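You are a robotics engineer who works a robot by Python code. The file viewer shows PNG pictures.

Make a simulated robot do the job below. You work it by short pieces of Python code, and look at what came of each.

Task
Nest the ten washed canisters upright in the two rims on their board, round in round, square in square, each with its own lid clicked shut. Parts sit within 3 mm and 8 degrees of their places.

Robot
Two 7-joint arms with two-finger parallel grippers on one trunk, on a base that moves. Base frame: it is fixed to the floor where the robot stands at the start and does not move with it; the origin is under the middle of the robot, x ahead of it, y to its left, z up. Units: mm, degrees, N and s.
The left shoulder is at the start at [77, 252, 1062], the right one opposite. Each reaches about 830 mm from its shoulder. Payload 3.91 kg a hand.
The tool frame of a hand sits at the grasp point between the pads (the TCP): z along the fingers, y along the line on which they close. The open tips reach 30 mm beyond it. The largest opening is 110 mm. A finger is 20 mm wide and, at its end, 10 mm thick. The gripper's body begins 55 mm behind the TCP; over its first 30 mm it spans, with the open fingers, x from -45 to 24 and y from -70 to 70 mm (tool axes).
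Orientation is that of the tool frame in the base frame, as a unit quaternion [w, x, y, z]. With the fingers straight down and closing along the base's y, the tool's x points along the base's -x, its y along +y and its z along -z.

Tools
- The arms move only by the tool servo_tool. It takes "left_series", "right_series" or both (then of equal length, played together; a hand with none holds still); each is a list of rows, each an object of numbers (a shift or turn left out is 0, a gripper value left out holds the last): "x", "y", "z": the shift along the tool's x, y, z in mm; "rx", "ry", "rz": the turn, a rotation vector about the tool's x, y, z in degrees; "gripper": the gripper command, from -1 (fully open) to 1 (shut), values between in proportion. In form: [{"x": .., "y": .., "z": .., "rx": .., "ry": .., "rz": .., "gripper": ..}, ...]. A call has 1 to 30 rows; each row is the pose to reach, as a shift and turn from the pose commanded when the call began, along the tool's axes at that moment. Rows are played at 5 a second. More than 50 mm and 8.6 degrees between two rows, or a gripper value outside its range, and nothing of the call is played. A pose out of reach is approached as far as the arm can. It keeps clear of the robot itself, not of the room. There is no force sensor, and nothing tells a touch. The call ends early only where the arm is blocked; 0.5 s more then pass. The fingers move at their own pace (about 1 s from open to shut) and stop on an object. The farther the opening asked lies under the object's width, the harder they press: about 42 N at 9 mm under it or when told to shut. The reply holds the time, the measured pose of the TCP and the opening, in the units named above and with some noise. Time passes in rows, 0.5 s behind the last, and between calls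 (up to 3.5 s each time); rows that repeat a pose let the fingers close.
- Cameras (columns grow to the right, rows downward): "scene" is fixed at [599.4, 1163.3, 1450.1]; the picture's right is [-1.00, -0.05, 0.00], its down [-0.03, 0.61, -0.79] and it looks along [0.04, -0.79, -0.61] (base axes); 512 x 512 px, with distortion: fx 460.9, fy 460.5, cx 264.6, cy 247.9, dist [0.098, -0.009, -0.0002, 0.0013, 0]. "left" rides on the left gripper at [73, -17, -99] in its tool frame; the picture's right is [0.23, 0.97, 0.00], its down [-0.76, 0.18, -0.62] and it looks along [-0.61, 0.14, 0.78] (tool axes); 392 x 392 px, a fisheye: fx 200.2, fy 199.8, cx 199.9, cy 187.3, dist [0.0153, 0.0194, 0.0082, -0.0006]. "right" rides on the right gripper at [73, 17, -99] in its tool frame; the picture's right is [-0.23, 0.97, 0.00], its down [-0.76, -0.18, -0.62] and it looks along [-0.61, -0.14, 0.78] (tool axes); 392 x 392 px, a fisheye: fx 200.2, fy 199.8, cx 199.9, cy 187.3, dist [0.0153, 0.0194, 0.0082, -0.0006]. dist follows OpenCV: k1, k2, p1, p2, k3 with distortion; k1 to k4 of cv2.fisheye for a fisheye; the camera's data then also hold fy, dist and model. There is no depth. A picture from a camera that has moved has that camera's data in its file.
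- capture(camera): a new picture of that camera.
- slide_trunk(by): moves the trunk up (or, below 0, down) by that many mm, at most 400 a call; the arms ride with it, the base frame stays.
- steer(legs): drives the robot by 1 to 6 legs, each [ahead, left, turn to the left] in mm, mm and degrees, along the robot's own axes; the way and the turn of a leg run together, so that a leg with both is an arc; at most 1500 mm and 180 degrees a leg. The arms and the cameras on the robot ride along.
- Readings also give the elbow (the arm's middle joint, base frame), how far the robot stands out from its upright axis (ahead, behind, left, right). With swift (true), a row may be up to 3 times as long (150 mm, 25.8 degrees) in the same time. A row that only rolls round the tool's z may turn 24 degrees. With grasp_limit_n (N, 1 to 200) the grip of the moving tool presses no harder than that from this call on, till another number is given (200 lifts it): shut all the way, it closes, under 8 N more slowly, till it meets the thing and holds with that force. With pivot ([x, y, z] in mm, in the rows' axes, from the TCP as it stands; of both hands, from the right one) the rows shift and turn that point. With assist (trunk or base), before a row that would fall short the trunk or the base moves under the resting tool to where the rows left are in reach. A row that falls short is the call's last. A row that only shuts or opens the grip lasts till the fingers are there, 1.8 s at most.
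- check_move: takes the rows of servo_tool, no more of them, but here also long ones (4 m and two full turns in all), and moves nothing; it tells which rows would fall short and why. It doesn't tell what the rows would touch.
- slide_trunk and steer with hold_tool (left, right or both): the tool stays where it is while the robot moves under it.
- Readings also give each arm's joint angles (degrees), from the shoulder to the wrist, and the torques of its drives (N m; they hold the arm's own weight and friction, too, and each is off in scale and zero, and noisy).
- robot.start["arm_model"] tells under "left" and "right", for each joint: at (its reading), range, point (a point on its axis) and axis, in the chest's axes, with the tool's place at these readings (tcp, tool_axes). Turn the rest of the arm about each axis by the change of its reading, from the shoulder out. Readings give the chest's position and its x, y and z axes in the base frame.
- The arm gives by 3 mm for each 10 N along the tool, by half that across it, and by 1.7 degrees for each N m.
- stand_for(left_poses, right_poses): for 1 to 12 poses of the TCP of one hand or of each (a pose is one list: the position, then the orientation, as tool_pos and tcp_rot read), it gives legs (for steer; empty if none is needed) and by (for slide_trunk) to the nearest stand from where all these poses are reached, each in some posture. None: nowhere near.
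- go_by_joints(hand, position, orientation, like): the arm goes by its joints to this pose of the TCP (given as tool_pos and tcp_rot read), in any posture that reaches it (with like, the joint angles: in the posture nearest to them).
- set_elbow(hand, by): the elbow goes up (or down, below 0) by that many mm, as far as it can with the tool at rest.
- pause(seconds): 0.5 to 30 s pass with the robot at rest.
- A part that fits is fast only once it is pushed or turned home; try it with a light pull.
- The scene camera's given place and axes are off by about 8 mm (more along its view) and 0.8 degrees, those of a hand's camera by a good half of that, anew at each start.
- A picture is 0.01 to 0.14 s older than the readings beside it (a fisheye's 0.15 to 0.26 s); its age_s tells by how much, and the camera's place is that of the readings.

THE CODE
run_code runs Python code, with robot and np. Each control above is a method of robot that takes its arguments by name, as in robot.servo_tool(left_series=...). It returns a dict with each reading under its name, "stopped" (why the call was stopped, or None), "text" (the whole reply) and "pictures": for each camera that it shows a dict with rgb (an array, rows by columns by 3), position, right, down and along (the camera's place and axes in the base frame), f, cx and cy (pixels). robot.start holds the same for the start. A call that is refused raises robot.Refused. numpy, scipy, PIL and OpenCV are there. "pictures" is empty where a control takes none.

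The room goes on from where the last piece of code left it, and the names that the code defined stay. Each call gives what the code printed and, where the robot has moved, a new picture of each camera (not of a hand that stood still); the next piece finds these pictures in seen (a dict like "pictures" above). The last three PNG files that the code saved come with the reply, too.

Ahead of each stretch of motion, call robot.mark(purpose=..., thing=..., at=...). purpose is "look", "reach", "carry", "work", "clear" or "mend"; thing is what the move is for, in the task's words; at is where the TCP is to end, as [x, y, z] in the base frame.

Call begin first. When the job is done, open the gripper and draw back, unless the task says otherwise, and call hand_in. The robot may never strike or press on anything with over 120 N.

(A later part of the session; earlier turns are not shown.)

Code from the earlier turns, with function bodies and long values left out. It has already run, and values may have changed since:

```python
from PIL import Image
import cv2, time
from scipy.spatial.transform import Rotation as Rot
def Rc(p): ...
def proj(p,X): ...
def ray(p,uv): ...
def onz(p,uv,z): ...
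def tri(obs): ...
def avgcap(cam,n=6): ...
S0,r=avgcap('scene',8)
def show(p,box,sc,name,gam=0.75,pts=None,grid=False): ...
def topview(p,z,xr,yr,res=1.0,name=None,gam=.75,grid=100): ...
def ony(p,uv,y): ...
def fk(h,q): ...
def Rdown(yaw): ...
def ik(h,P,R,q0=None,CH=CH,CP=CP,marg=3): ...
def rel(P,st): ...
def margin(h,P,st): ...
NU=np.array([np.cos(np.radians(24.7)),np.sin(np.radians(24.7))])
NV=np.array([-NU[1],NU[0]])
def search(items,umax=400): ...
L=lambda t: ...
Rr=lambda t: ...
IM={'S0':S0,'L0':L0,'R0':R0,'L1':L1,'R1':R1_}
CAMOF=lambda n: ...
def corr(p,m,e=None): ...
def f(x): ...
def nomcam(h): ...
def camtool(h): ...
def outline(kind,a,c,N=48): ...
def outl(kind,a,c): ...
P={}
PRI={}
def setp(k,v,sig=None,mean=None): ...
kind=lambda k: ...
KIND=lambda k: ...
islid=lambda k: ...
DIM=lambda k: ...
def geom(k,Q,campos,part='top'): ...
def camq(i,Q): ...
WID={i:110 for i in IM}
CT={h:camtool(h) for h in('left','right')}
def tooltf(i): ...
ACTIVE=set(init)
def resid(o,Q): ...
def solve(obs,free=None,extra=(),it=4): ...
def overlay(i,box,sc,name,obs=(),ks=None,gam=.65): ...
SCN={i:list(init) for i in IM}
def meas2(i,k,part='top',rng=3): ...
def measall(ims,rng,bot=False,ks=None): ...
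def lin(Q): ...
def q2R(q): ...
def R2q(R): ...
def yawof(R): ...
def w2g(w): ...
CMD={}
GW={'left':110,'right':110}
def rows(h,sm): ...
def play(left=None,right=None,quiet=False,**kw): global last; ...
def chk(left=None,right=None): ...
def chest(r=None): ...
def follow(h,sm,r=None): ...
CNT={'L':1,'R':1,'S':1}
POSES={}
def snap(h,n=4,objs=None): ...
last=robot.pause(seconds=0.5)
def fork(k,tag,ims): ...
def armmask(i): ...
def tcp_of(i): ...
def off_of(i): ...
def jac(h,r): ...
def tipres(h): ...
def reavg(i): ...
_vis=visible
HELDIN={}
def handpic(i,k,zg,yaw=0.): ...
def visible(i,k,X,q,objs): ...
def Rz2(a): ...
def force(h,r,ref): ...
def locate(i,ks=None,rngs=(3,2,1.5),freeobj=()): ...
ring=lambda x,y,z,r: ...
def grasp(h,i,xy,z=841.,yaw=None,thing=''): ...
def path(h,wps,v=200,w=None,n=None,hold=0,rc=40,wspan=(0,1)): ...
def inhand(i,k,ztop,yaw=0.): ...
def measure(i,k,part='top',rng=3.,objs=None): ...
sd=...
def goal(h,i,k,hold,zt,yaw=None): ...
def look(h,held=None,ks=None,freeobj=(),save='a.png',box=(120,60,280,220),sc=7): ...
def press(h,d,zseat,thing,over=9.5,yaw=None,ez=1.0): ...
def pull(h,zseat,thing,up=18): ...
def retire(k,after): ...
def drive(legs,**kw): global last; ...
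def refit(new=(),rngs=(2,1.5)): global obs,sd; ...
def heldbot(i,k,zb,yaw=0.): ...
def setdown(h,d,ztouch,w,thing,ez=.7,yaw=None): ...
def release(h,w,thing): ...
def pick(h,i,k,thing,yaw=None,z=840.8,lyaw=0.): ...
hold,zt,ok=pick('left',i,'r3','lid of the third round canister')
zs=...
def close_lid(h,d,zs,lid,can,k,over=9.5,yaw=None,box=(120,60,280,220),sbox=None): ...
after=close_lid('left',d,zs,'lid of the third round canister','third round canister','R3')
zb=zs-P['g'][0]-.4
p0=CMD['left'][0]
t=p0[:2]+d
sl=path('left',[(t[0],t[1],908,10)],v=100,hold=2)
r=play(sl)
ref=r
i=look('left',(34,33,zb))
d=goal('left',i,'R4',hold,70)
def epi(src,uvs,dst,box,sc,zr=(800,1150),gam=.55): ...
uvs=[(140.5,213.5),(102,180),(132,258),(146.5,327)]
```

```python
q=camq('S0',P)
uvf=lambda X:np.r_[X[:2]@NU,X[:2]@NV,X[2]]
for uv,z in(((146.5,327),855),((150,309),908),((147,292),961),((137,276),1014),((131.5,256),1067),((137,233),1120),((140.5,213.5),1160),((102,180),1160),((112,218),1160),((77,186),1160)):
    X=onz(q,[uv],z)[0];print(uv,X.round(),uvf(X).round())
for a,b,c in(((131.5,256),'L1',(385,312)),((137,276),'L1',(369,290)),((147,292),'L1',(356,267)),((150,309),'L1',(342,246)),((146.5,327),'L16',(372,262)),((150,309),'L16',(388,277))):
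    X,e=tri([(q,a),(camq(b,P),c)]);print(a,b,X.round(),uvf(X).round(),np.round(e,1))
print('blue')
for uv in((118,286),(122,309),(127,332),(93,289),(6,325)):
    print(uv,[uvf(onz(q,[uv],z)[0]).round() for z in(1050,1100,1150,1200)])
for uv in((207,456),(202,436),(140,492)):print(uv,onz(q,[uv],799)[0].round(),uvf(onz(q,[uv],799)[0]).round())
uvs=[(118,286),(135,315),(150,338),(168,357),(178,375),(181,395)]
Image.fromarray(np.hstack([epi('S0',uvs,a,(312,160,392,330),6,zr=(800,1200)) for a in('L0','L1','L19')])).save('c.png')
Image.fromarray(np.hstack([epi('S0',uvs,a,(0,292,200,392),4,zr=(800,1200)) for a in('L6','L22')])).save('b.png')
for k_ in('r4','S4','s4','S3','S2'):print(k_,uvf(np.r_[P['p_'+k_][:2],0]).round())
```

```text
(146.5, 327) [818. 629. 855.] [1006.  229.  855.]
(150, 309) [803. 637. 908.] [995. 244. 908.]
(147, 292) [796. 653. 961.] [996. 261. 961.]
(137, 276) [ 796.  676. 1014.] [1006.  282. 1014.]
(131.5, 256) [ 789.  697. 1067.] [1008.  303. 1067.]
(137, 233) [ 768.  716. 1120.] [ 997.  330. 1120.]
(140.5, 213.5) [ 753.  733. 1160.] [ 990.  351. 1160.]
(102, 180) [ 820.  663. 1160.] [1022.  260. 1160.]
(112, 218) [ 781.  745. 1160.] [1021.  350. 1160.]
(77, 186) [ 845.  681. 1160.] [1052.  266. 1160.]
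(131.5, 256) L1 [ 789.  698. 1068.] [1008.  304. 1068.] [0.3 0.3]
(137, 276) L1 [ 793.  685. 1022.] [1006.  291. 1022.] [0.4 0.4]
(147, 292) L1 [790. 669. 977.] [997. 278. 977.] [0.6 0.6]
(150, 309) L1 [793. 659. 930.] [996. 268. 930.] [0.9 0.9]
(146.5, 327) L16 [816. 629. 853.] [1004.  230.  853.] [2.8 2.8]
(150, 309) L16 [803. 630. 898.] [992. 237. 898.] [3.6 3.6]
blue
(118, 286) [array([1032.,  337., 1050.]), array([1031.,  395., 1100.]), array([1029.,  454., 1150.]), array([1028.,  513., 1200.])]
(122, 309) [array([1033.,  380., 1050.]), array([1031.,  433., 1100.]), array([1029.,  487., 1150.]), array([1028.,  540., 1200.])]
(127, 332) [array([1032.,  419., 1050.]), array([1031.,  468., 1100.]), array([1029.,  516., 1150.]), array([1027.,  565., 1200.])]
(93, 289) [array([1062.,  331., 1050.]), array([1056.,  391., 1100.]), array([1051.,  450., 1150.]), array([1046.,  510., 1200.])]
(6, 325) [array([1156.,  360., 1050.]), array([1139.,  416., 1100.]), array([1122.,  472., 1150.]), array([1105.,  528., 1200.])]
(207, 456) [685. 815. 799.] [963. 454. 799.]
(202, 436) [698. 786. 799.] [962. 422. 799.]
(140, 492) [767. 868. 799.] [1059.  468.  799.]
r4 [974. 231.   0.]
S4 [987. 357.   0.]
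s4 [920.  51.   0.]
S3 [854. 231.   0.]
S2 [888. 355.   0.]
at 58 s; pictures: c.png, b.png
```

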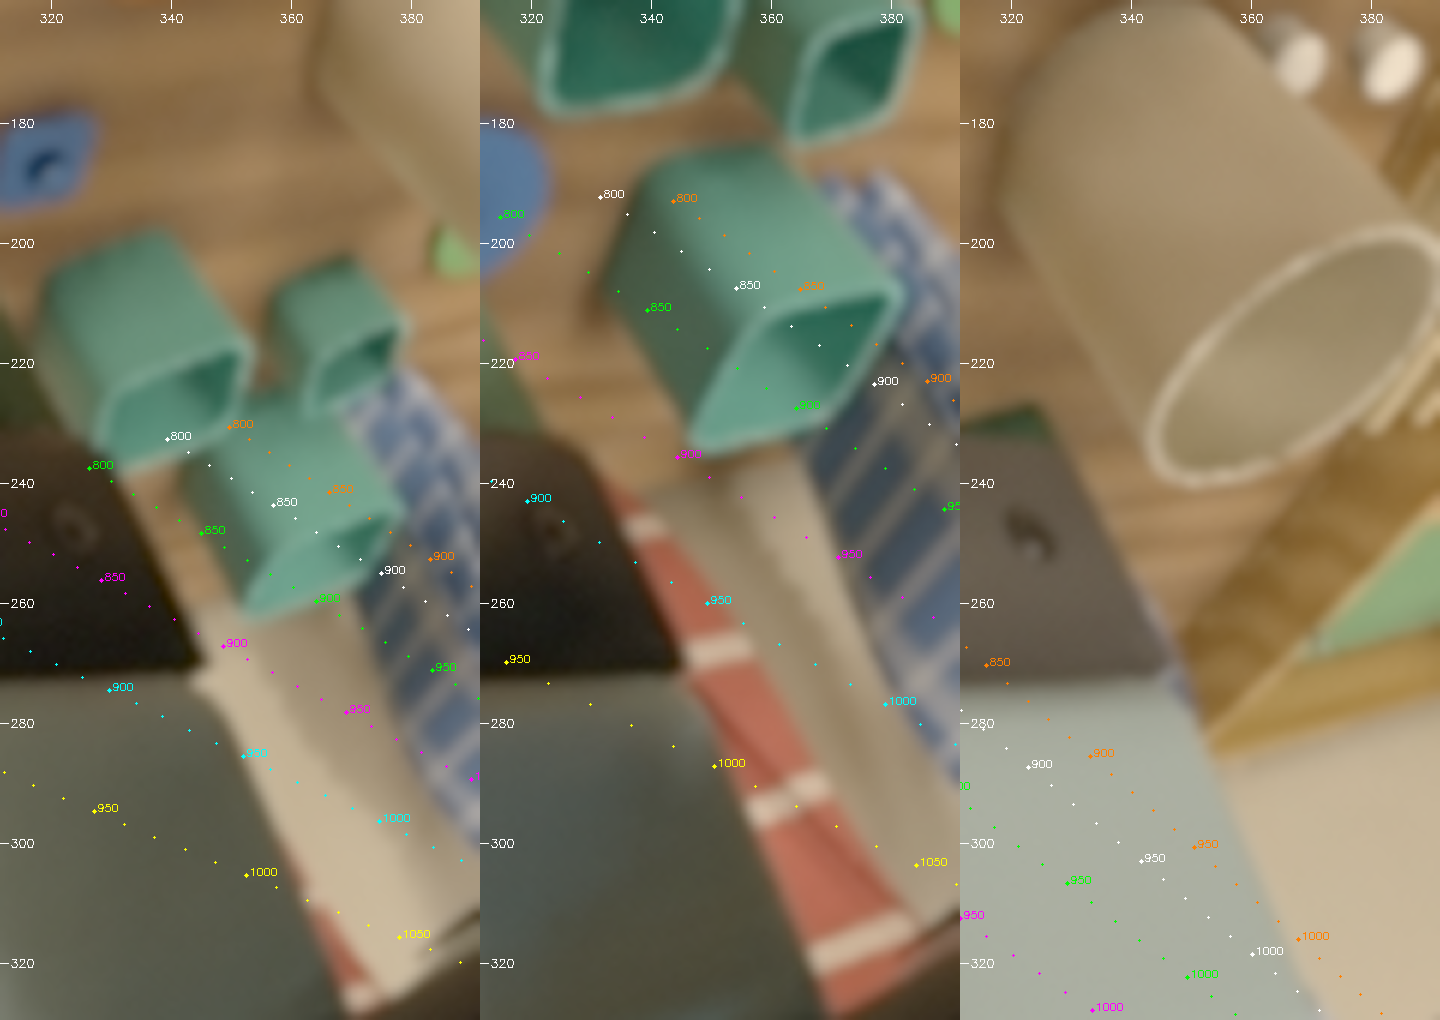

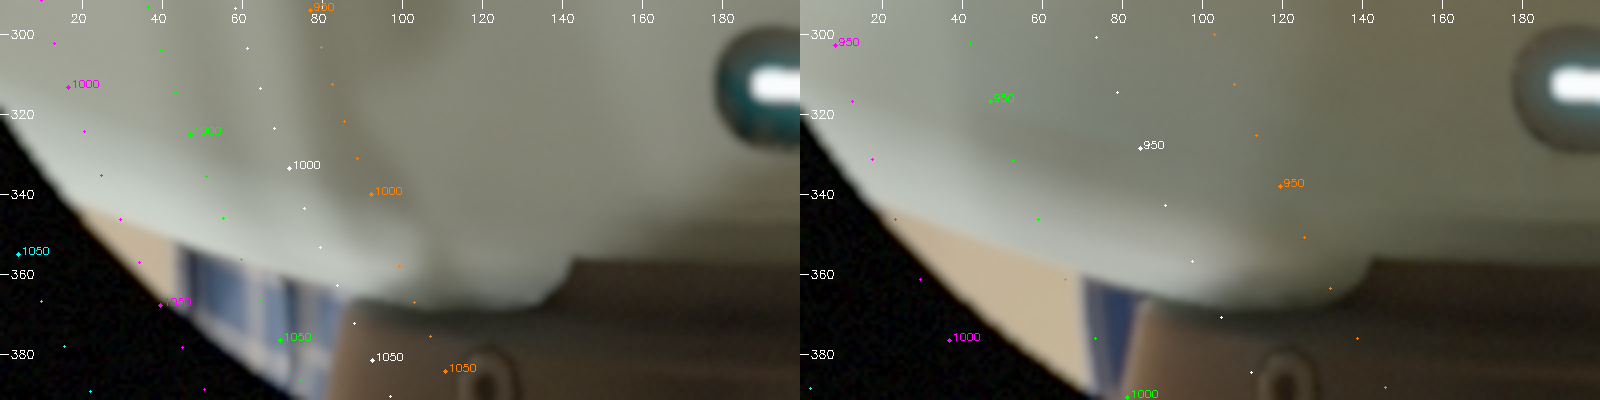

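```python
def toolgrid(si,Rt,pt,box,sc):
    q=camq(si,P);a=show(IM[si],box,sc,None,.55)
    for z in range(30,-271,-30):
        for x in range(-90,121,30):
            u,v=proj(q,pt+Rt@[x,0,z])[0];X=(int((u-box[0]+.5)*sc),int((v-box[1]+.5)*sc));cv2.circle(a,X,2,(255,255,0) if x else (255,0,255),-1)
            if x==-90:cv2.putText(a,str(z),(X[0]-35,X[1]),0,.4,(255,255,0),1)
            if z==30:cv2.putText(a,str(x),(X[0]-8,X[1]+15),0,.4,(255,255,0),1)
    return a
print([ (k_,SCN[k_][:2]) for k_ in IM if k_[0]=='S'])
Rt,pt=tcp_of('R4');a=toolgrid('S3',Rt,pt,(170,0,290,120),7)
Rt,pt=tcp_of('L6');b=toolgrid('S4',Rt,pt,(290,270,410,390),7)
Image.fromarray(np.hstack([a,b])).save('a.png')
for nm,uvs in(('L27',[(372,203),(350,206),(344,214),(342,222)]),('L16',[(364,249),(340,251)]),('L13',[(372,209),(345,214),(334,228)]),('L1',[(271,211),(265,222),(368,189),(378,188)])):
    print(nm,[uvf(X).round() for X in onz(camq(nm,P),uvs,800)])
for a_,b_,c_ in(((178,375),'L1',(388,232)),((178,375),'L0',(387,262)),((181,395),'L1',(379,217))):
    X,e=tri([(camq('S0',P),a_),(camq(b_,P),c_)]);print(a_,b_,uvf(X).round(),np.round(e,1))
```

```text
[('S0', ['R1old', 'R2old']), ('S2', ['s3', 'S2']), ('S3', ['R3old', 'R2old']), ('S4', ['R1old', 'r3old']), ('S5', ['R1old', 'r3old']), ('S6', ['R1old', 'r3old']), ('S7', ['r3old', 'S2']), ('S8', ['r3old', 'S2']), ('S9', ['r3old', 'S2']), ('S10', ['s3', 'S2']), ('S11', ['s3', 'S2'])]
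L27 [array([1021.,  241.,  800.]), array([1026.,  159.,  800.]), array([1055.,  154.,  800.]), array([1087.,  164.,  800.])]
L16 [array([1035.,  267.,  800.]), array([1023.,  185.,  800.])]
L13 [array([1019.,  221.,  800.]), array([1025.,  162.,  800.]), array([1056.,  156.,  800.])]
L1 [array([1022.,  161.,  800.]), array([1058.,  154.,  800.]), array([967., 421., 800.]), array([964., 459., 800.])]
(178, 375) L1 [982. 399. 924.] [0.6 0.6]
(178, 375) L0 [982. 406. 932.] [0.8 0.8]
(181, 395) L1 [981. 402. 882.] [0.8 0.8]
at 58 s; pictures: a.png
```

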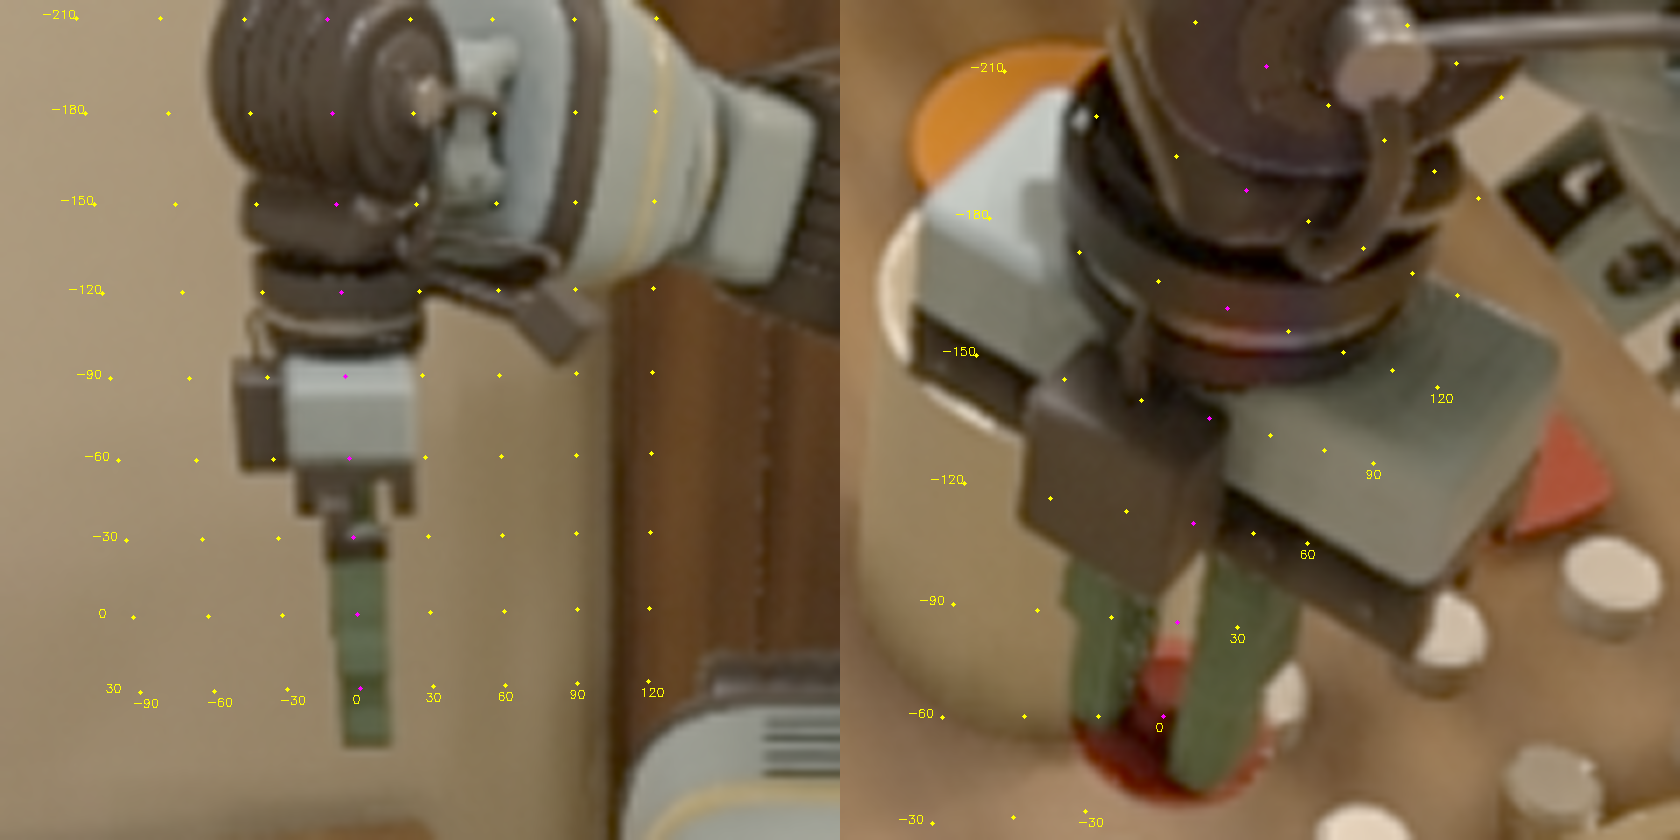

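```python
TILT={'left':0.,'right':0.}
def Rpose(yaw,tilt):return Rot.from_euler('ZY',[yaw,-tilt],degrees=True).as_matrix()@np.diag([-1.,1,-1])
def Rcmd(h):return Rpose(CMD[h][1],TILT[h])
def pad(h,a):return np.r_[a,TILT[h]] if len(a)==4 else np.array(a,float)
def path(h,wps,v=200,w=None,n=None,hold=0,rc=40,wspan=(0,1)):
    p0,y0=CMD[h];W=np.array([list(p0)+[y0,TILT[h]]]+[pad(h,a) for a in wps],float)
    pts=[W[0]]
    for j in range(1,len(W)-1):
        a,b,c=W[j-1],W[j],W[j+1];la=np.linalg.norm((b-a)[:3]);lc=np.linalg.norm((c-b)[:3])
        r_=min(rc,(.5 if j>1 else .8)*la,(.5 if j<len(W)-2 else .8)*lc) if min(la,lc)>1e-6 else 0
        A=b+(a-b)*r_/max(la,1e-6);C=b+(c-b)*r_/max(lc,1e-6)
        for t in np.linspace(0,1,9):pts.append((1-t)**2*A+2*t*(1-t)*b+t*t*C)
    pts.append(W[-1]);pts=np.array(pts)
    ds=np.maximum(np.linalg.norm(np.diff(pts[:,:3],axis=0),axis=1),np.linalg.norm(np.diff(pts[:,3:],axis=0),axis=1)*v/38)+1e-9
    S=np.r_[0,np.cumsum(ds)];Lg=S[-1]
    def prof(n):
        k=np.arange(n)+.5;return np.minimum(1,np.minimum((k+.25)/2.25,(n-k)/3.))
    if n is None:
        n=3
        while Lg*prof(n).max()/prof(n).sum()>v*.2:n+=1
    vel=prof(n);sv=np.cumsum(vel)/vel.sum()*Lg
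    out=np.stack([np.interp(sv,S,pts[:,c]) for c in range(5)],1)
    fr=np.clip(((np.arange(n)+1)/n-wspan[0])/(wspan[1]-wspan[0]),0,1)
    ws=[None]*n if w is None else list(GW[h]+(w-GW[h])*fr)
    return [(o,ww) for o,ww in zip(out,ws)]+[(out[-1],ws[-1])]*hold
def rows(h,sm):
    p0=CMD[h][0];R0=Rcmd(h);o=[]
    for a,w in sm:
        a=pad(h,a);d=R0.T@(a[:3]-p0);rv=np.degrees(Rot.from_matrix(R0.T@Rpose(a[3],a[4])).as_rotvec())
        r_=dict(zip(('x','y','z','rx','ry','rz'),[round(float(c),4) for c in np.r_[d,rv]]))
        if w is not None:r_['gripper']=w2g(w)
        o.append(r_)
    return o
def play(left=None,right=None,quiet=False,**kw):
    global last
    sm={h:x for h,x in(('left',left),('right',right)) if x}
    n=max(len(x) for x in sm.values())
    for h in sm:sm[h]=list(sm[h])+[sm[h][-1]]*(n-len(sm[h]))
    r=robot.servo_tool(**{h+'_series':rows(h,x) for h,x in sm.items()},**kw);last=r
    for h,x in sm.items():
        a=pad(h,x[-1][0]);CMD[h]=(a[:3].copy(),float(a[3]));TILT[h]=float(a[4])
        ws=[w for _,w in x if w is not None]
        if ws:GW[h]=ws[-1]
        Rm=q2R(r[h+'_tcp_rot']);e=np.array(r[h+'_tool_pos'])-CMD[h][0];er=np.degrees(Rot.from_matrix(Rm@Rcmd(h).T).as_rotvec())
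        print(h,'t',r['time'],'cmd',a.round(1),'err',e.round(1),er.round(2),'w',r[h+'_width'],'q',r[h+'_joint angles'],'elbow',r[h+'_elbow'])
    if r['stopped']:
        print('STOPPED',r['stopped'],r['text']);raise RuntimeError('stopped')
    return r
ITILT={}
def snap(h,n=4,objs=None):
    p,_=avgcap(h,n);c=h[0].upper();CNT[c]+=1;i='%s%d'%(c,CNT[c]);IM[i]=p
    SCN[i]=list(objs if objs is not None else ACTIVE)
    if h!='scene':
        WID[i]=last[h+'_width'];Rt,pt=tooltf(i);ITILT[i]=TILT[h]
        POSES[i]=dict(cam=(Rt,pt),read=(q2R(last[h+'_tcp_rot']),np.array(last[h+'_tool_pos'])),cmd=(Rcmd(h),CMD[h][0].copy()))
        setp('e_'+i,np.zeros(6),[.7,.7,.7,.1,.1,.1])
    else:setp('e_'+i,np.zeros(6),[.01]*3+[.001]*3)
    return i
def level(i,Rt):return Rt@Rpose(0,ITILT.get(i,0)).T@Rdown(0)
def handpic(i,k,zg,yaw=0.):
    h=CAMOF(i);j=i+'h';p=dict(IM[i]);Rt=Rpose(0,ITILT.get(i,0))
    p['position']=np.array([0,0,zg])+Rt@CT[h]['position'];p['right'],p['down'],p['along']=Rc(CT[h])@Rt.T
    IM[j]=p;WID[j]=WID[i];setp('e_'+j,np.zeros(6),[.001]*6);kh=k+'h';SCN[j]=[kh]
    if 'p_'+kh not in P:setp('p_'+kh,[0,0,yaw,0],[5,1,10 if kind(k)=='s' else .01,.01])
    return j,kh
def visible(i,k,X,q,objs):
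    ok=_vis(i,k,X,q,objs)
    if i in HELDIN:
        Rt,pt=tooltf(i);Rt=level(i,Rt);a,zt,zb=HELDIN[i][:3];c0=HELDIN[i][3] if len(HELDIN[i])>3 else (0,0)
        c=(q['position']-pt)@Rt;T=(X-pt)@Rt
        for z in np.linspace(zt,zb,6):
            t=(z-c[2])/(T[:,2]-c[2]);H=c+(T-c)*t[:,None];ok&=~((t<1)&(np.hypot(H[:,0]+c0[0],H[:,1]-c0[1])<a+3))
    if i.endswith('h'):
        Rt,pt=tooltf(i);T=(X-pt)@Rt;c=(q['position']-pt)@Rt
        t=(-8-c[0])/(T[:,0]-c[0]);ym=c[1]+(T[:,1]-c[1])*t;t=(10-c[0])/(T[:,0]-c[0]);ym2=c[1]+(T[:,1]-c[1])*t
        zz=c[2]+(T[:,2]-c[2])*(26-c[0])/(T[:,0]-c[0])
        ok|=(T[:,0]<-10)&(abs(ym)<6)&(abs(ym2)<6.5)&(zz>-38)
    return ok
def goal(h,i,k,hold,zt,yaw=None):
    Rt,pt=tcp_of(i);c=pt+level(i,Rt)@[-hold[0],hold[1],zt];d=P['p_'+k][:2]-c[:2]
    print('tcp',pt,'off',off_of(i),'needed shift',d);return d
def inhand(i,k,ztop,yaw=0.,x0=0.):
    j,kh=handpic(i,k,P['g'][1]+ztop,yaw);d0=P['d_'+k].copy();pr=PRI['d_'+k]
    setp('p_'+kh,[x0,0,yaw,0],[5,2,10 if kind(k)=='s' else .01,.01]);setp('d_'+k,d0,[.5,1.,.01])
    for rng in(4,3,2):
        o=measall([j],rng);s_=solve(o,free=lambda a:a in('p_'+kh,'d_'+k))
    res=P['p_'+kh][:3].copy();print('in hand',i,res,s_['p_'+kh][:3],'size',P['d_'+k][:2],len(o[0]['idx']),round(np.std(resid(o[0],P))*.6,2))
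    img=overlay(j,(110,50,290,230),5,None,o,gam=.5);P['d_'+k]=d0;PRI['d_'+k]=pr
    return res,img
def uv2xy(u,v):return u*NU+v*NV
z,F=setdown('left',d,902,24,'third round canister',ez=-1.)
i=look('left',(34,33,zb),save='b.png');goal('left',i,'R4',hold,70)
if z<904:
    release('left',24,'third round canister')
    p0=CMD['left'][0];yw=24.7;tl=22;zt_=Rpose(yw,tl)[:,2]
    G=np.r_[P['p_r4'][:2]-9.4*NU,841.9];H=G-42*zt_
    robot.mark(purpose='reach',thing='lid of the fourth round canister',at=[float(c) for c in G])
    sl=path('left',[(p0[0],p0[1],950,10,0),(*uv2xy(880,60),950,yw,tl),(*(G-105*zt_),yw,tl),(*H,yw,tl)],v=200,hold=2,rc=45,w=30,wspan=(.3,.7))
    chk(sl)
    r=play(sl);ref=r
    i=look('left',freeobj=['r4'],box=(0,0,392,392),sc=3.5);print(P['p_r4'],off_of(i))
```

```text
left t 59.3 cmd [815.4 128.9 901.5  10.    0. ] err [-0.8  1.   1.3] [ 0.01 -0.11  0.21] w 14.3 q [124.4, 1.5, -86.8, 63.2, 90.3, -93.8, 61.7] elbow [604.6, 351.6, 1070.5]
F [ 1.3  -0.92  6.07] z 902.8 expected 902
L29 e [ 0.18 -0.31  0.86 -0.07  0.03 -0.08] [('rimR', 'top', 9, 0.36), ('R4', 'top', 19, 0.58), ('R4', 'bot', 13, 0.36), ('S5', 'bot', 12, 0.22), ('s5', 'top', 26, 0.24), ('rimS', 'top', 11, 0.66), ('s4', 'top', 48, 0.14)]
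tcp [814.76 129.91 904.04] off (array([-0.66,  1.05,  2.54]), array([-0.01, -0.04,  0.14])) needed shift [-0.17 -0.39]
left t 59.9 cmd [815.4 128.9 901.5  10.    0. ] err [-0.3  1.5 -1.6] [ 0.01 -0.11  0.21] w 24.2 q [124.3, 1.6, -86.9, 63.3, 90.1, -93.6, 61.8] elbow [601.0, 354.7, 1071.1]
19 every row is in reach
left t 63.8 cmd [765.4 606.5 880.8  24.7  22. ] err [-0.3 -0.4 -3.4] [-0.1   0.03 -0.01] w 30.3 q [123.2, 63.1, -91.2, 87.5, 76.0, -72.4, 41.4] elbow [393.2, 623.0, 1055.3]
L30 e [-0.34 -0.28  0.36 -0.12 -0.04  0.04] [('S2', 'top', 28, 0.23), ('S2', 'bot', 13, 0.12), ('S4', 'top', 18, 0.26), ('S4', 'bot', 22, 0.25), ('S3', 'top', 25, 0.49), ('r4', 'top', 37, 0.4), ('s4', 'top', 22, 0.26)]
[788.09 616.74   0.     0.  ] (array([-0.98, -0.45, -3.22]), array([-0.08,  0.07,  0.11]))
at 64 s; pictures: scene, left, b.png, a.png
```

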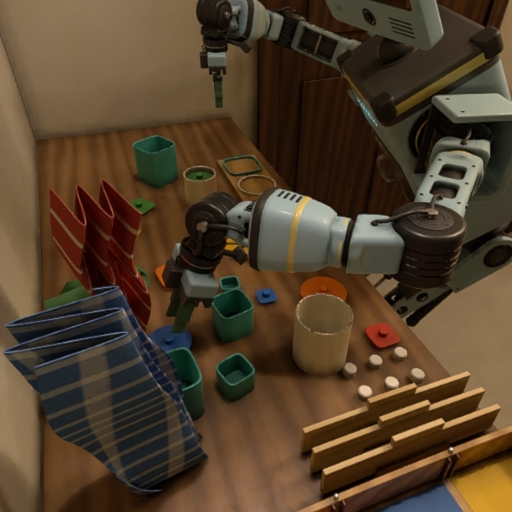

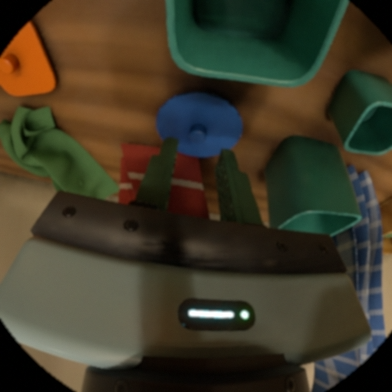

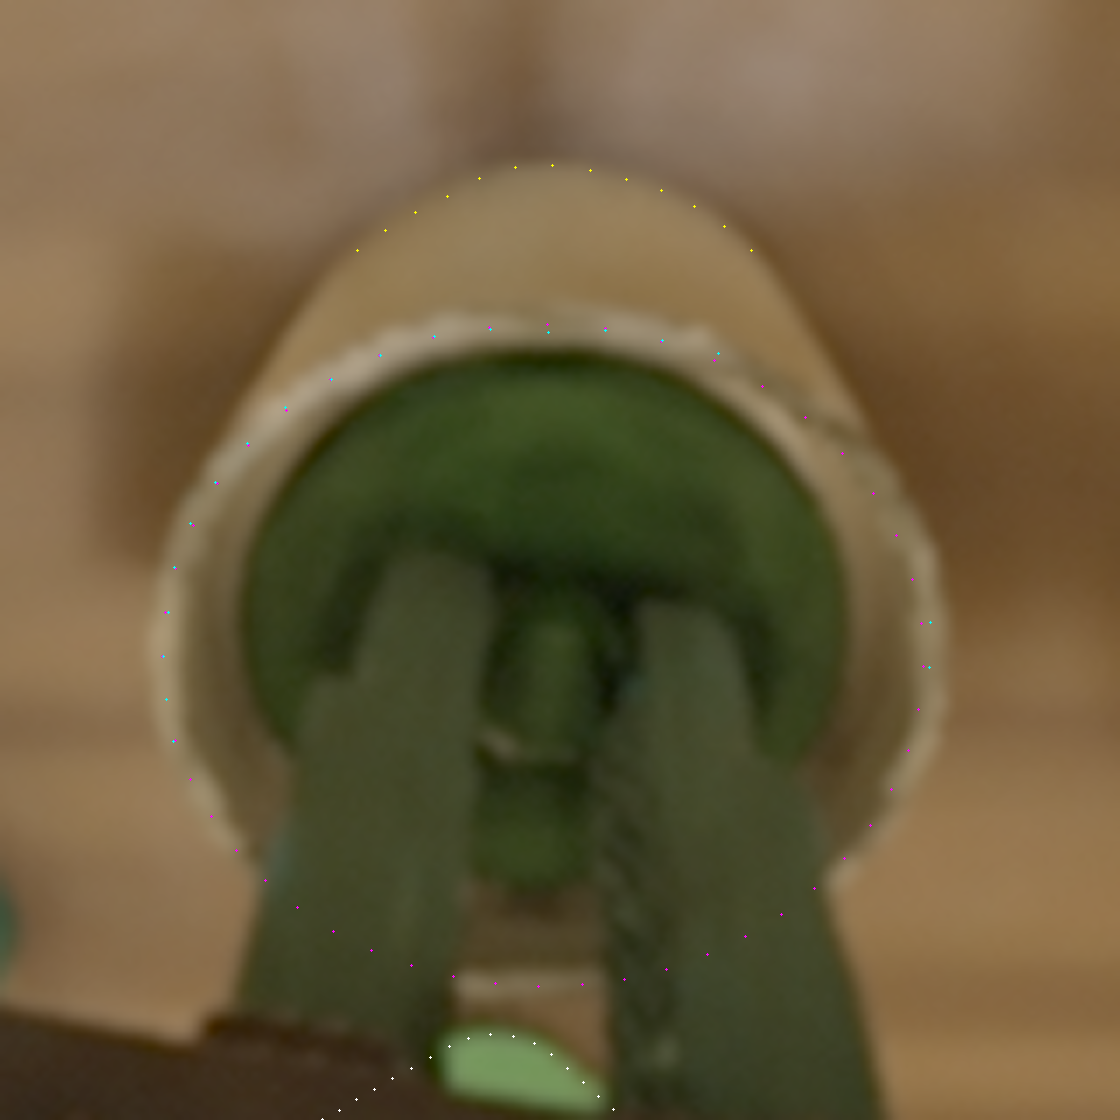

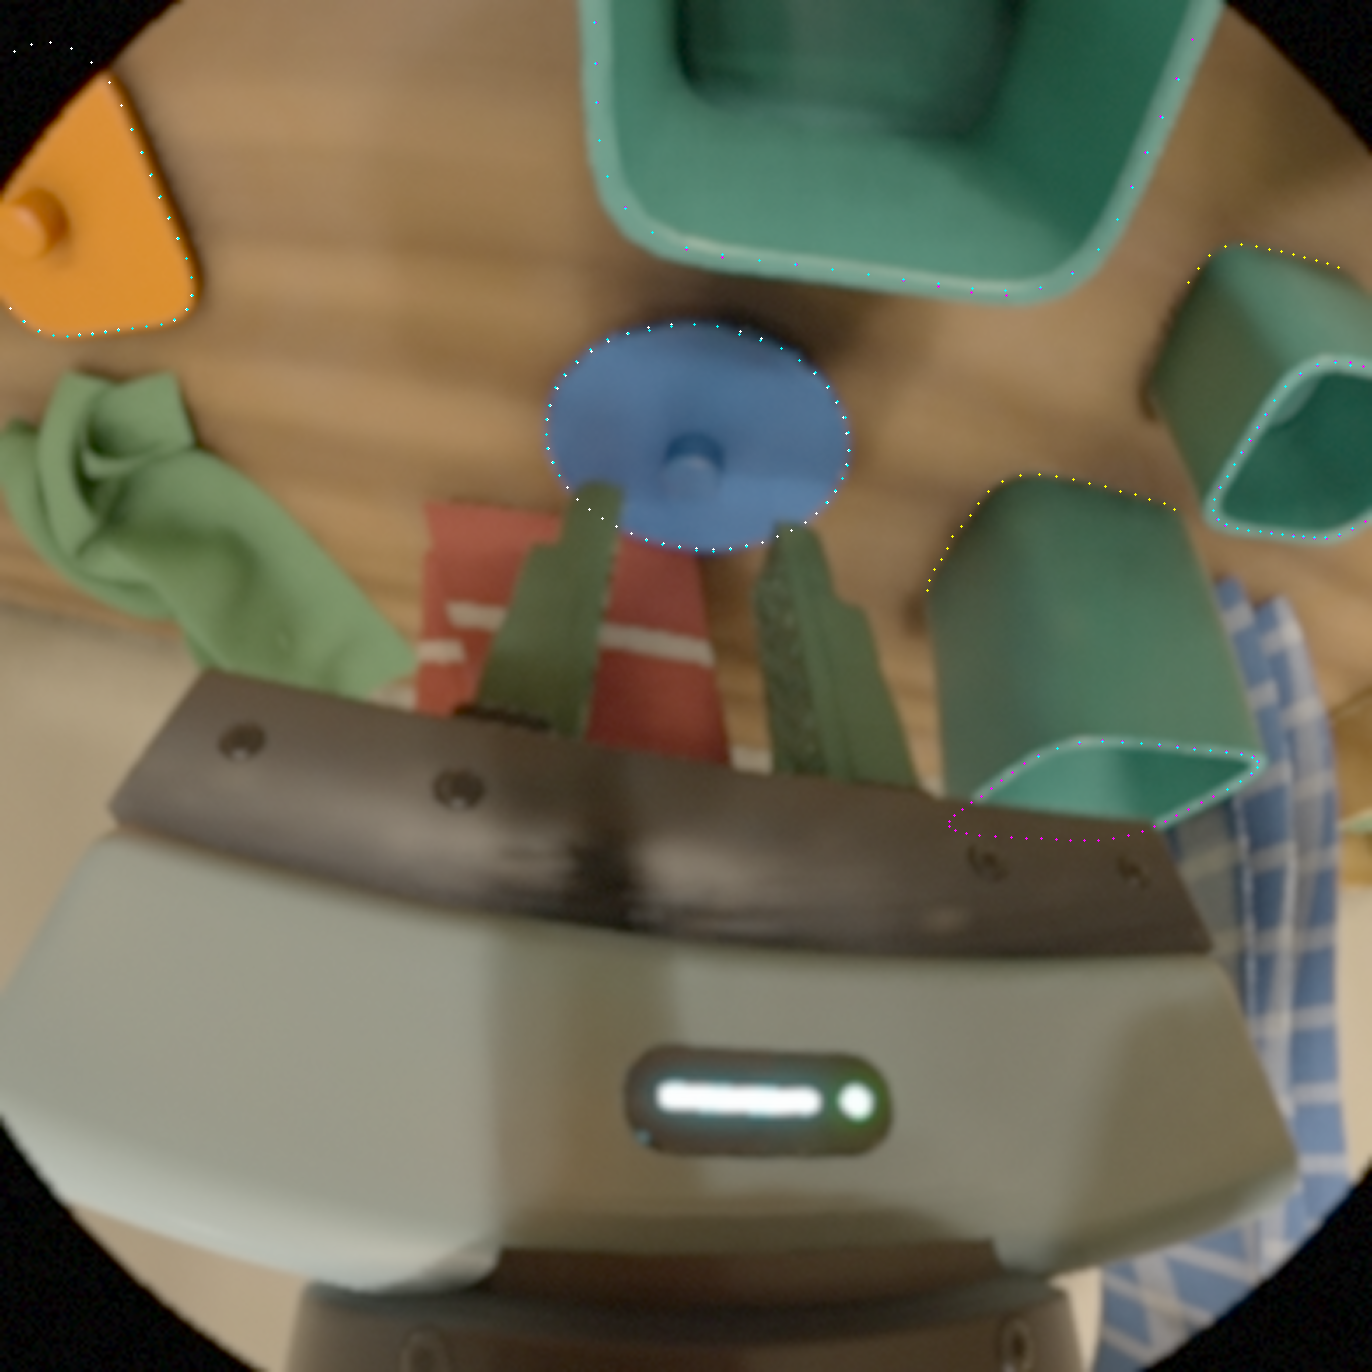

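```python
for a in('L27','L28','L30','L22'):PRI['e_'+a][1][:3]=.8
refit(['L22','L27','L28','L30'],rngs=(2,1.5,1.5));print(P['gap'],P['p_r4'],off_of(i),[P['d_R%d'%n][[0,2]] for n in range(1,6)],sd['m_left'],sd['g'])
print([uvf(X).round() for X in onz(camq(i,P),[(122,144),(160,147),(199,156)],800)])
X,e=tri([(camq(i,P),(203.5,187)),(camq('L16',P),(372,262))]);print(uvf(X),e)
X,e=tri([(camq(i,P),(203.5,187)),(camq('L27',P),(383,212))]);print(uvf(X),e)
```

```text
refit 22 0.232 [ 1.19  3.78  0.55 -0.3  -0.4   0.17] [-1.    0.46 -3.16  0.08  0.12 -0.16] [799.6  807.44   0.83   2.27]
[0.94] [788.18 616.75  -0.     0.  ] (array([-0.73, -0.39, -3.28]), array([-0.06,  0.03,  0.11])) [array([19.5 , 22.46]), array([25.96, 42.5 ]), array([32.42, 62.51]), array([38.9, 82.8]), array([ 45.44, 103.29])] [0.23 0.29 1.04 0.05 0.04 0.05] [1.05 1.03 0.15 0.22]
[array([1026.,  151.,  800.]), array([1019.,  196.,  800.]), array([1021.,  242.,  800.])]
[1015.89  248.52  844.4 ] [np.float64(1.3940368301886035), np.float64(1.3940368301889858)]
[1017.14  249.05  841.25] [np.float64(0.6900778146610731), np.float64(0.6900778146610569)]
at 64 s; pictures: none, as the robot has not moved
```

```python
def pick(h,i,k,thing,yaw=None,z=840.8,lyaw=0.,fwd=0.):
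    yw=CMD[h][1] if yaw is None else yaw
    r=grasp(h,i,P['p_'+k][:2]-Rz2(yw)@[fwd,0],z,yaw,thing)
    ig=snap(h);reavg(ig);HELDIN[ig]=(P['d_'+k][0]*(1.25 if kind(k)=='s' else 1),33,41,(fwd,0));retire(k,[ig])
    locate(ig);zt=tcp_of(ig)[1][2]-P['g'][1];print('lid top below TCP',zt)
    hold,img=inhand(ig,k,zt,lyaw,fwd);Image.fromarray(img).save('b.png');return hold,zt,12<r[h+'_width']<17
hold,zt,ok=pick('left',i,'r4','lid of the fourth round canister',z=841.9,fwd=9.4)
if ok:
    p0=CMD['left'][0];t=P['p_R4'][:2]-Rz2(10)@hold[:2]-[-.7,.8]
    zs=P['g'][0]+83+2.2+zt
    robot.mark(purpose='carry',thing='lid of the fourth round canister',at=[float(t[0]),float(t[1]),float(zs)])
    sl=path('left',[(*(p0[:2]-4*NU),p0[2]+14,24.7),(*(p0[:2]-30*NU),p0[2]+50,24.7),(*(p0[:2]-45*NU-20*NV),935,24.7),(t[0],t[1],965,10),(t[0],t[1],zs+12,10)],v=180,hold=2,rc=30)
    chk(sl)
    r=play(sl);ref=r
    i=look('left',(40,zt,zt+8,hold[:2]),box=(100,40,300,240),sc=6);d=goal('left',i,'R4',hold,zt+5)
    inhand(i,'r4',zt,0,9.4)
```

```text
left t 65.3 cmd [780.4 613.2 845.2  24.7  22. ] err [ 0.3 -1.5 -2.4] [ 0.03 -0.06  0.  ] w 13.9 q [119.2, 60.2, -91.4, 82.1, 75.1, -68.0, 39.8] elbow [409.6, 616.6, 1046.6]
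F [ 1.24 -0.08 -0.31]
lid top below TCP 35.24078588932423
in hand L31 [ 8.7  -0.04 -0.  ] [0.22 0.13 0.01] size [40.47 14.  ] 32 0.53
21 every row is in reach
left t 69.6 cmd [806.6 127.3 932.   10.   22. ] err [-0.5  2.1 -0.9] [-0.3  -0.13 -0.01] w 13.7 q [129.7, 8.4, -90.0, 86.3, 75.4, -86.6, 78.2] elbow [592.6, 388.2, 1092.7]
L32 e [ 0.08 -0.36  0.3   0.   -0.03 -0.04] [('R4', 'bot', 17, 0.16), ('S5', 'top', 8, 0.16), ('S5', 'bot', 20, 0.12), ('s5', 'top', 15, 0.17), ('s4', 'top', 48, 0.15)]
tcp [806.08 128.4  930.85] off (array([-0.56,  1.09, -1.19]), array([-0.21, -0.04,  0.05])) needed shift [-0.17 -0.15]
in hand L32 [ 8.15 -0.08 -0.  ] [0.23 0.14 0.01] size [40.22 14.  ] 32 0.69
at 70 s; pictures: scene, left, b.png, a.png
```

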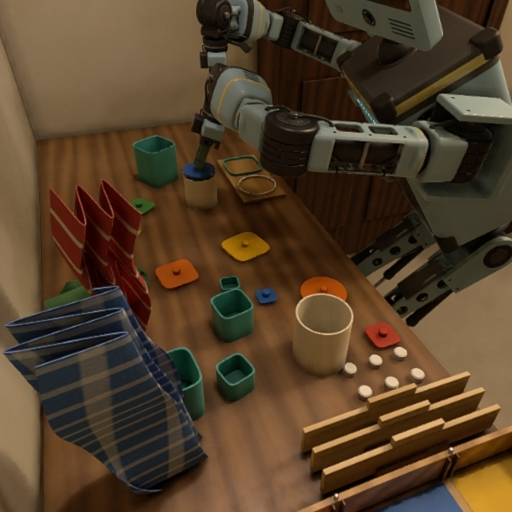

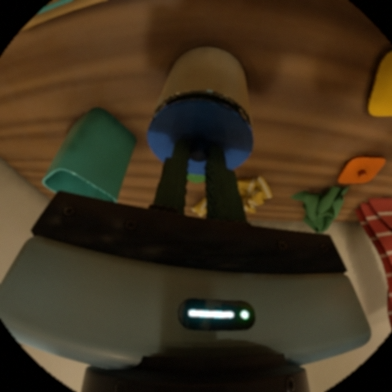

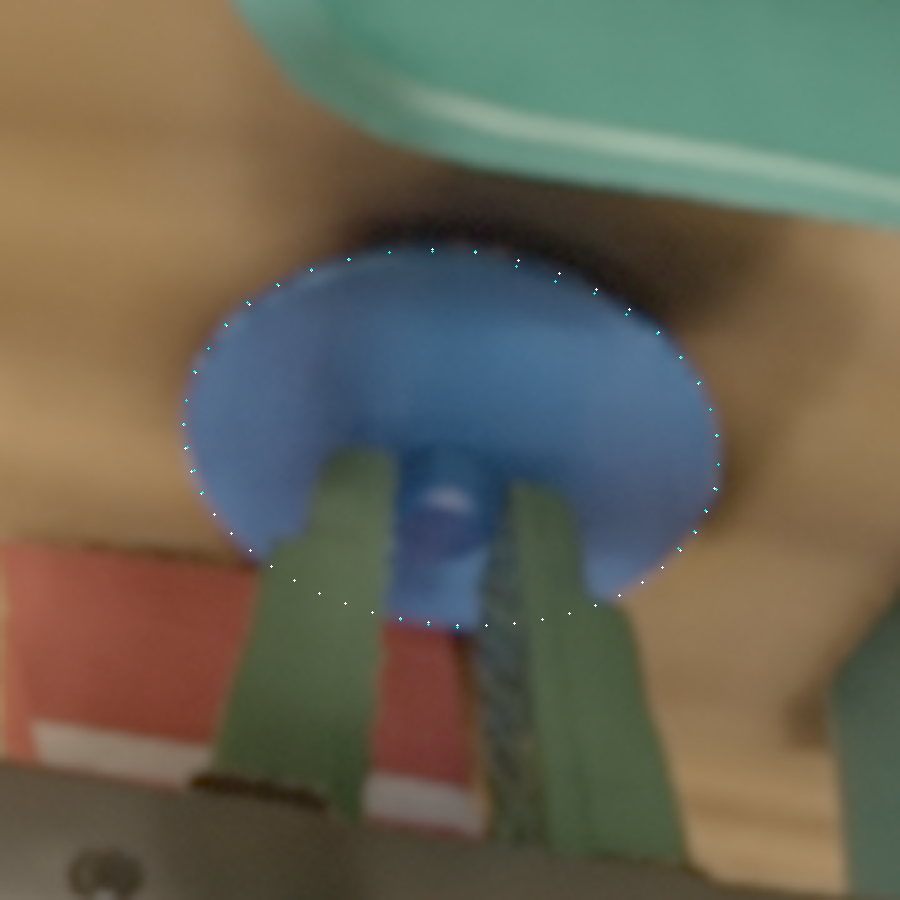

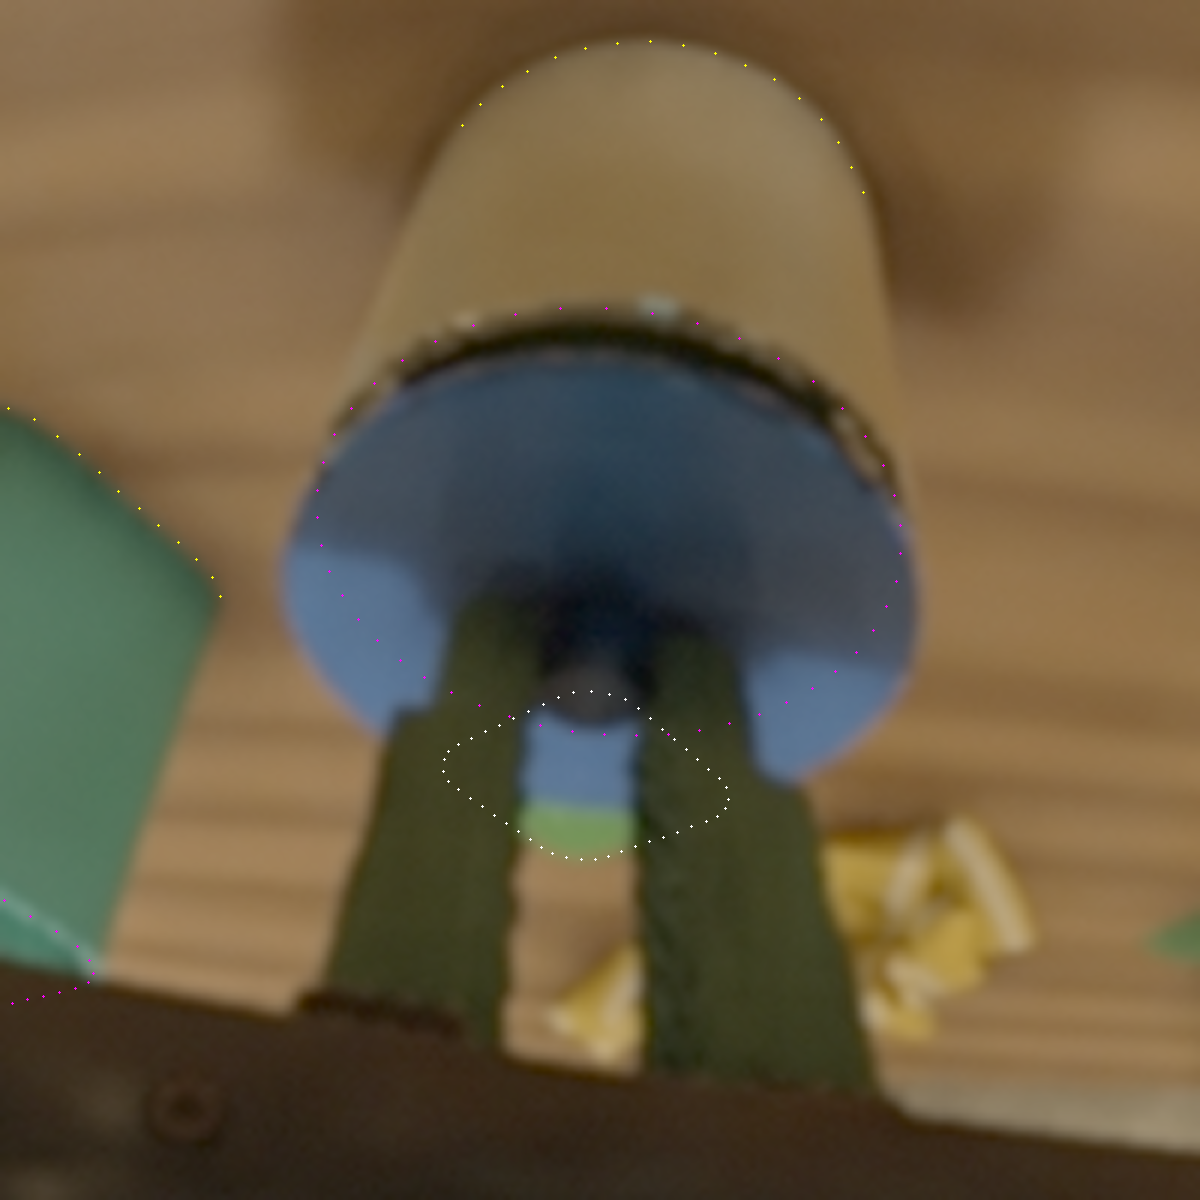

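```python
d=d+Rz2(10)@[.3,0]
after=close_lid('left',d,zs,'lid of the fourth round canister','fourth round canister','R4',box=(120,40,280,200))
```

```text
left t 71.2 cmd [806.8 127.2 910.5  10.   22. ] err [-1.8  0.2  9.8] [-0.01 -0.82  0.04] w 13.7 q [128.6, 8.3, -90.6, 86.8, 73.5, -86.0, 79.1] elbow [593.8, 389.7, 1088.8]
F [-2.    2.79 25.58] z 920.3 expected 920.0434313818092
left t 72.5 cmd [806.8 127.2 938.   10.   22. ] err [-1.4  0.3 -0.6] [-0.07  0.12 -0.07] w 13.8 q [129.7, 8.2, -88.9, 86.1, 75.4, -87.9, 78.0] elbow [594.9, 387.3, 1096.6]
F [-0.82  1.32 -1.42]
at 73 s; pictures: scene, left, a.png, b.png
```

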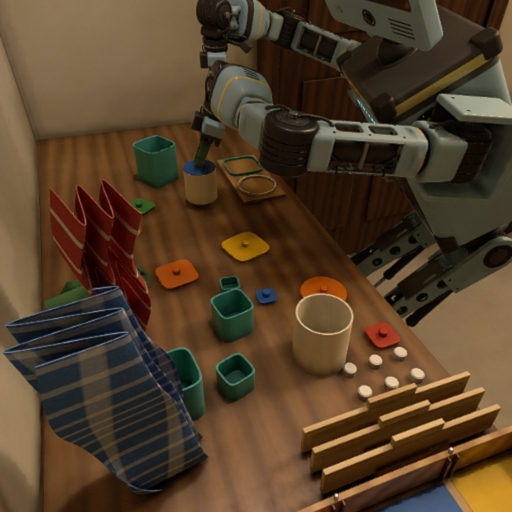

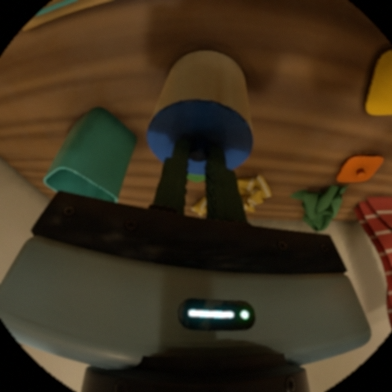

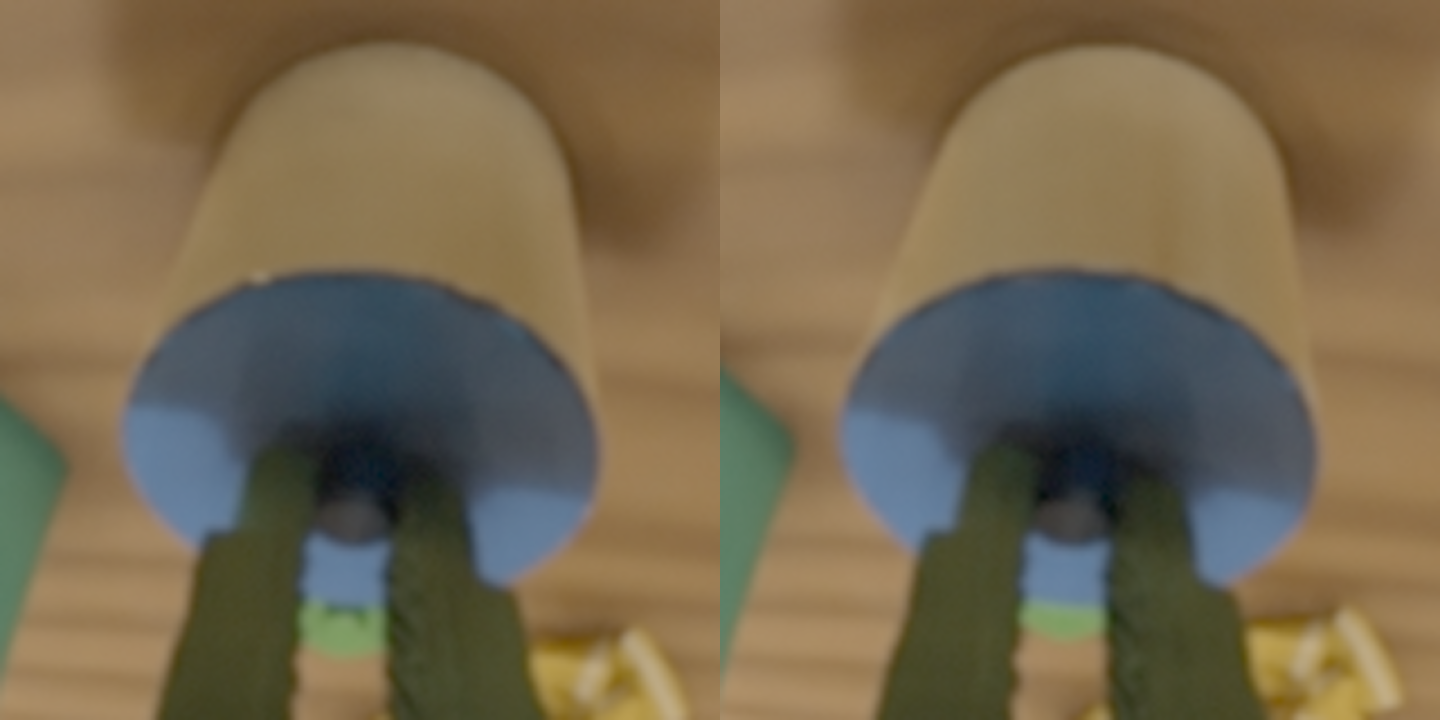

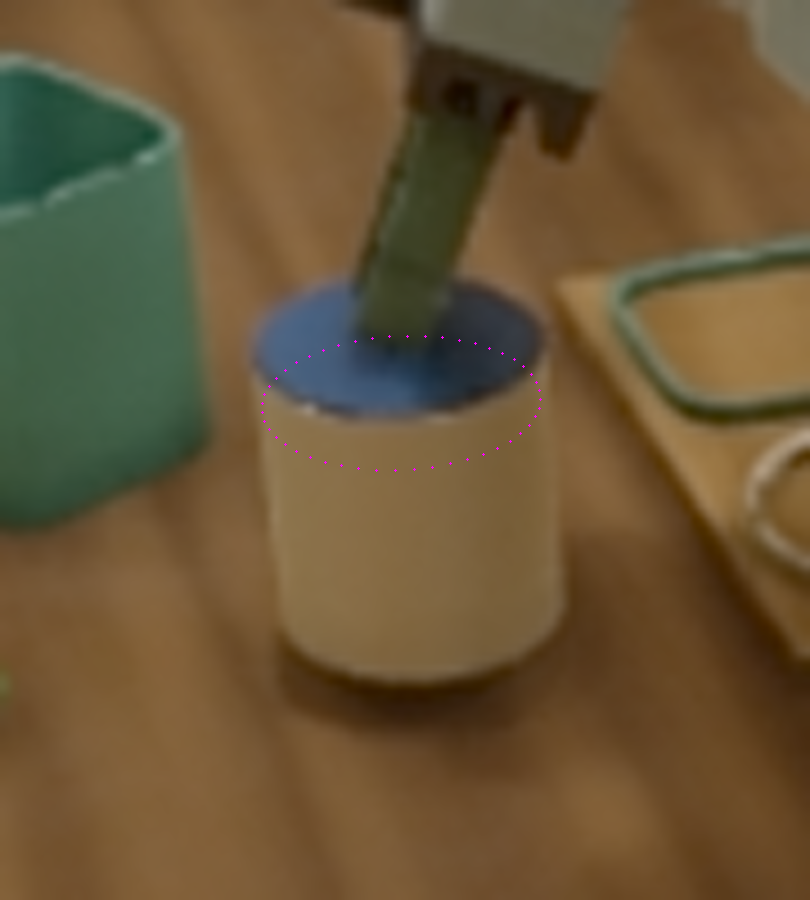

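```python
def heldbot(i,k,zb,yaw=0.,x0=0.):
    j,kh=handpic(i,k,P['g'][0]+zb,yaw);setp('p_'+kh,[x0,0,yaw,0],[5,3,10 if kind(k)=='s' else .01,.01])
    for rng in(4,3,2):
        o=[measure(j,kh,'bot',rng)];s_=solve(o,free=lambda a:a=='p_'+kh)
    print('held bottom',P['p_'+kh][:3],s_['p_'+kh][:3],len(o[0]['idx']));return P['p_'+kh][:3].copy()
retire('R4',after);zb=920.3-P['g'][0]
hb=heldbot(after[1],'R4',zb,0,8.5);h2,_=inhand(after[1],'r4',zt,0,8.5)
t=P['p_R5'][:2]-Rz2(15)@[8.5,0]
robot.mark(purpose='carry',thing='fourth round canister',at=[float(t[0]),float(t[1]),924])
p0=CMD['left'][0]
sl=path('left',[(p0[0]-40,p0[1]+60,985,10),(t[0]+70,t[1]-115,1050,14),(t[0],t[1],1052,15),(t[0],t[1],1038,15)],v=180,rc=60,hold=2)
chk(sl)
r=play(sl);ref=r
i=look('left',(40,zt,zb,hold[:2]),box=(0,0,392,260),sc=4);d=goal('left',i,'R5',[8.5,0],zb-10)
heldbot(i,'R4',zb,0,8.5);inhand(i,'r4',zt,0,8.5);
```

```text
held bottom [ 8.01 -0.3  -0.  ] [0.36 0.51 0.01] 17
in hand L34 [ 8.19 -0.25  0.  ] [0.2  0.13 0.01] size [40.24 14.  ] 33 0.33
22 every row is in reach
left t 77.0 cmd [ 510.2  616.3 1038.    15.    22. ] err [-2.3  2.4 -3. ] [-0.08  0.   -0.14] w 13.8 q [139.8, 100.6, -73.7, 120.9, 95.2, -100.2, 25.2] elbow [179.0, 633.3, 1050.9]
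L35 e [-0.11 -0.53  1.37 -0.04 -0.06  0.05] [('s3', 'top', 36, 0.48), ('S1', 'top', 48, 0.11), ('S1', 'bot', 23, 0.05), ('S4', 'top', 6, 0.26), ('s1', 'top', 48, 0.16), ('S3', 'top', 33, 0.13), ('S3', 'bot', 13, 0.14), ('s5', 'top', 37, 0.18), ('R5', 'top', 21, 0.38), ('R5', 'bot', 16, 0.15), ('s4', 'top', 48, 0.2), ('r5', 'top', 23, 0.07)]
tcp [ 508.2   618.5  1036.71] off (array([-1.96,  2.19, -1.29]), array([-0.1 ,  0.09,  0.07])) needed shift [ 2.13 -2.01]
held bottom [ 8.   -0.46  0.  ] [0.38 0.54 0.01] 16
in hand L35 [ 8.37 -0.22  0.  ] [0.2  0.14 0.01] size [40.38 14.  ] 33 0.5
at 77 s; pictures: scene, left, a.png
```

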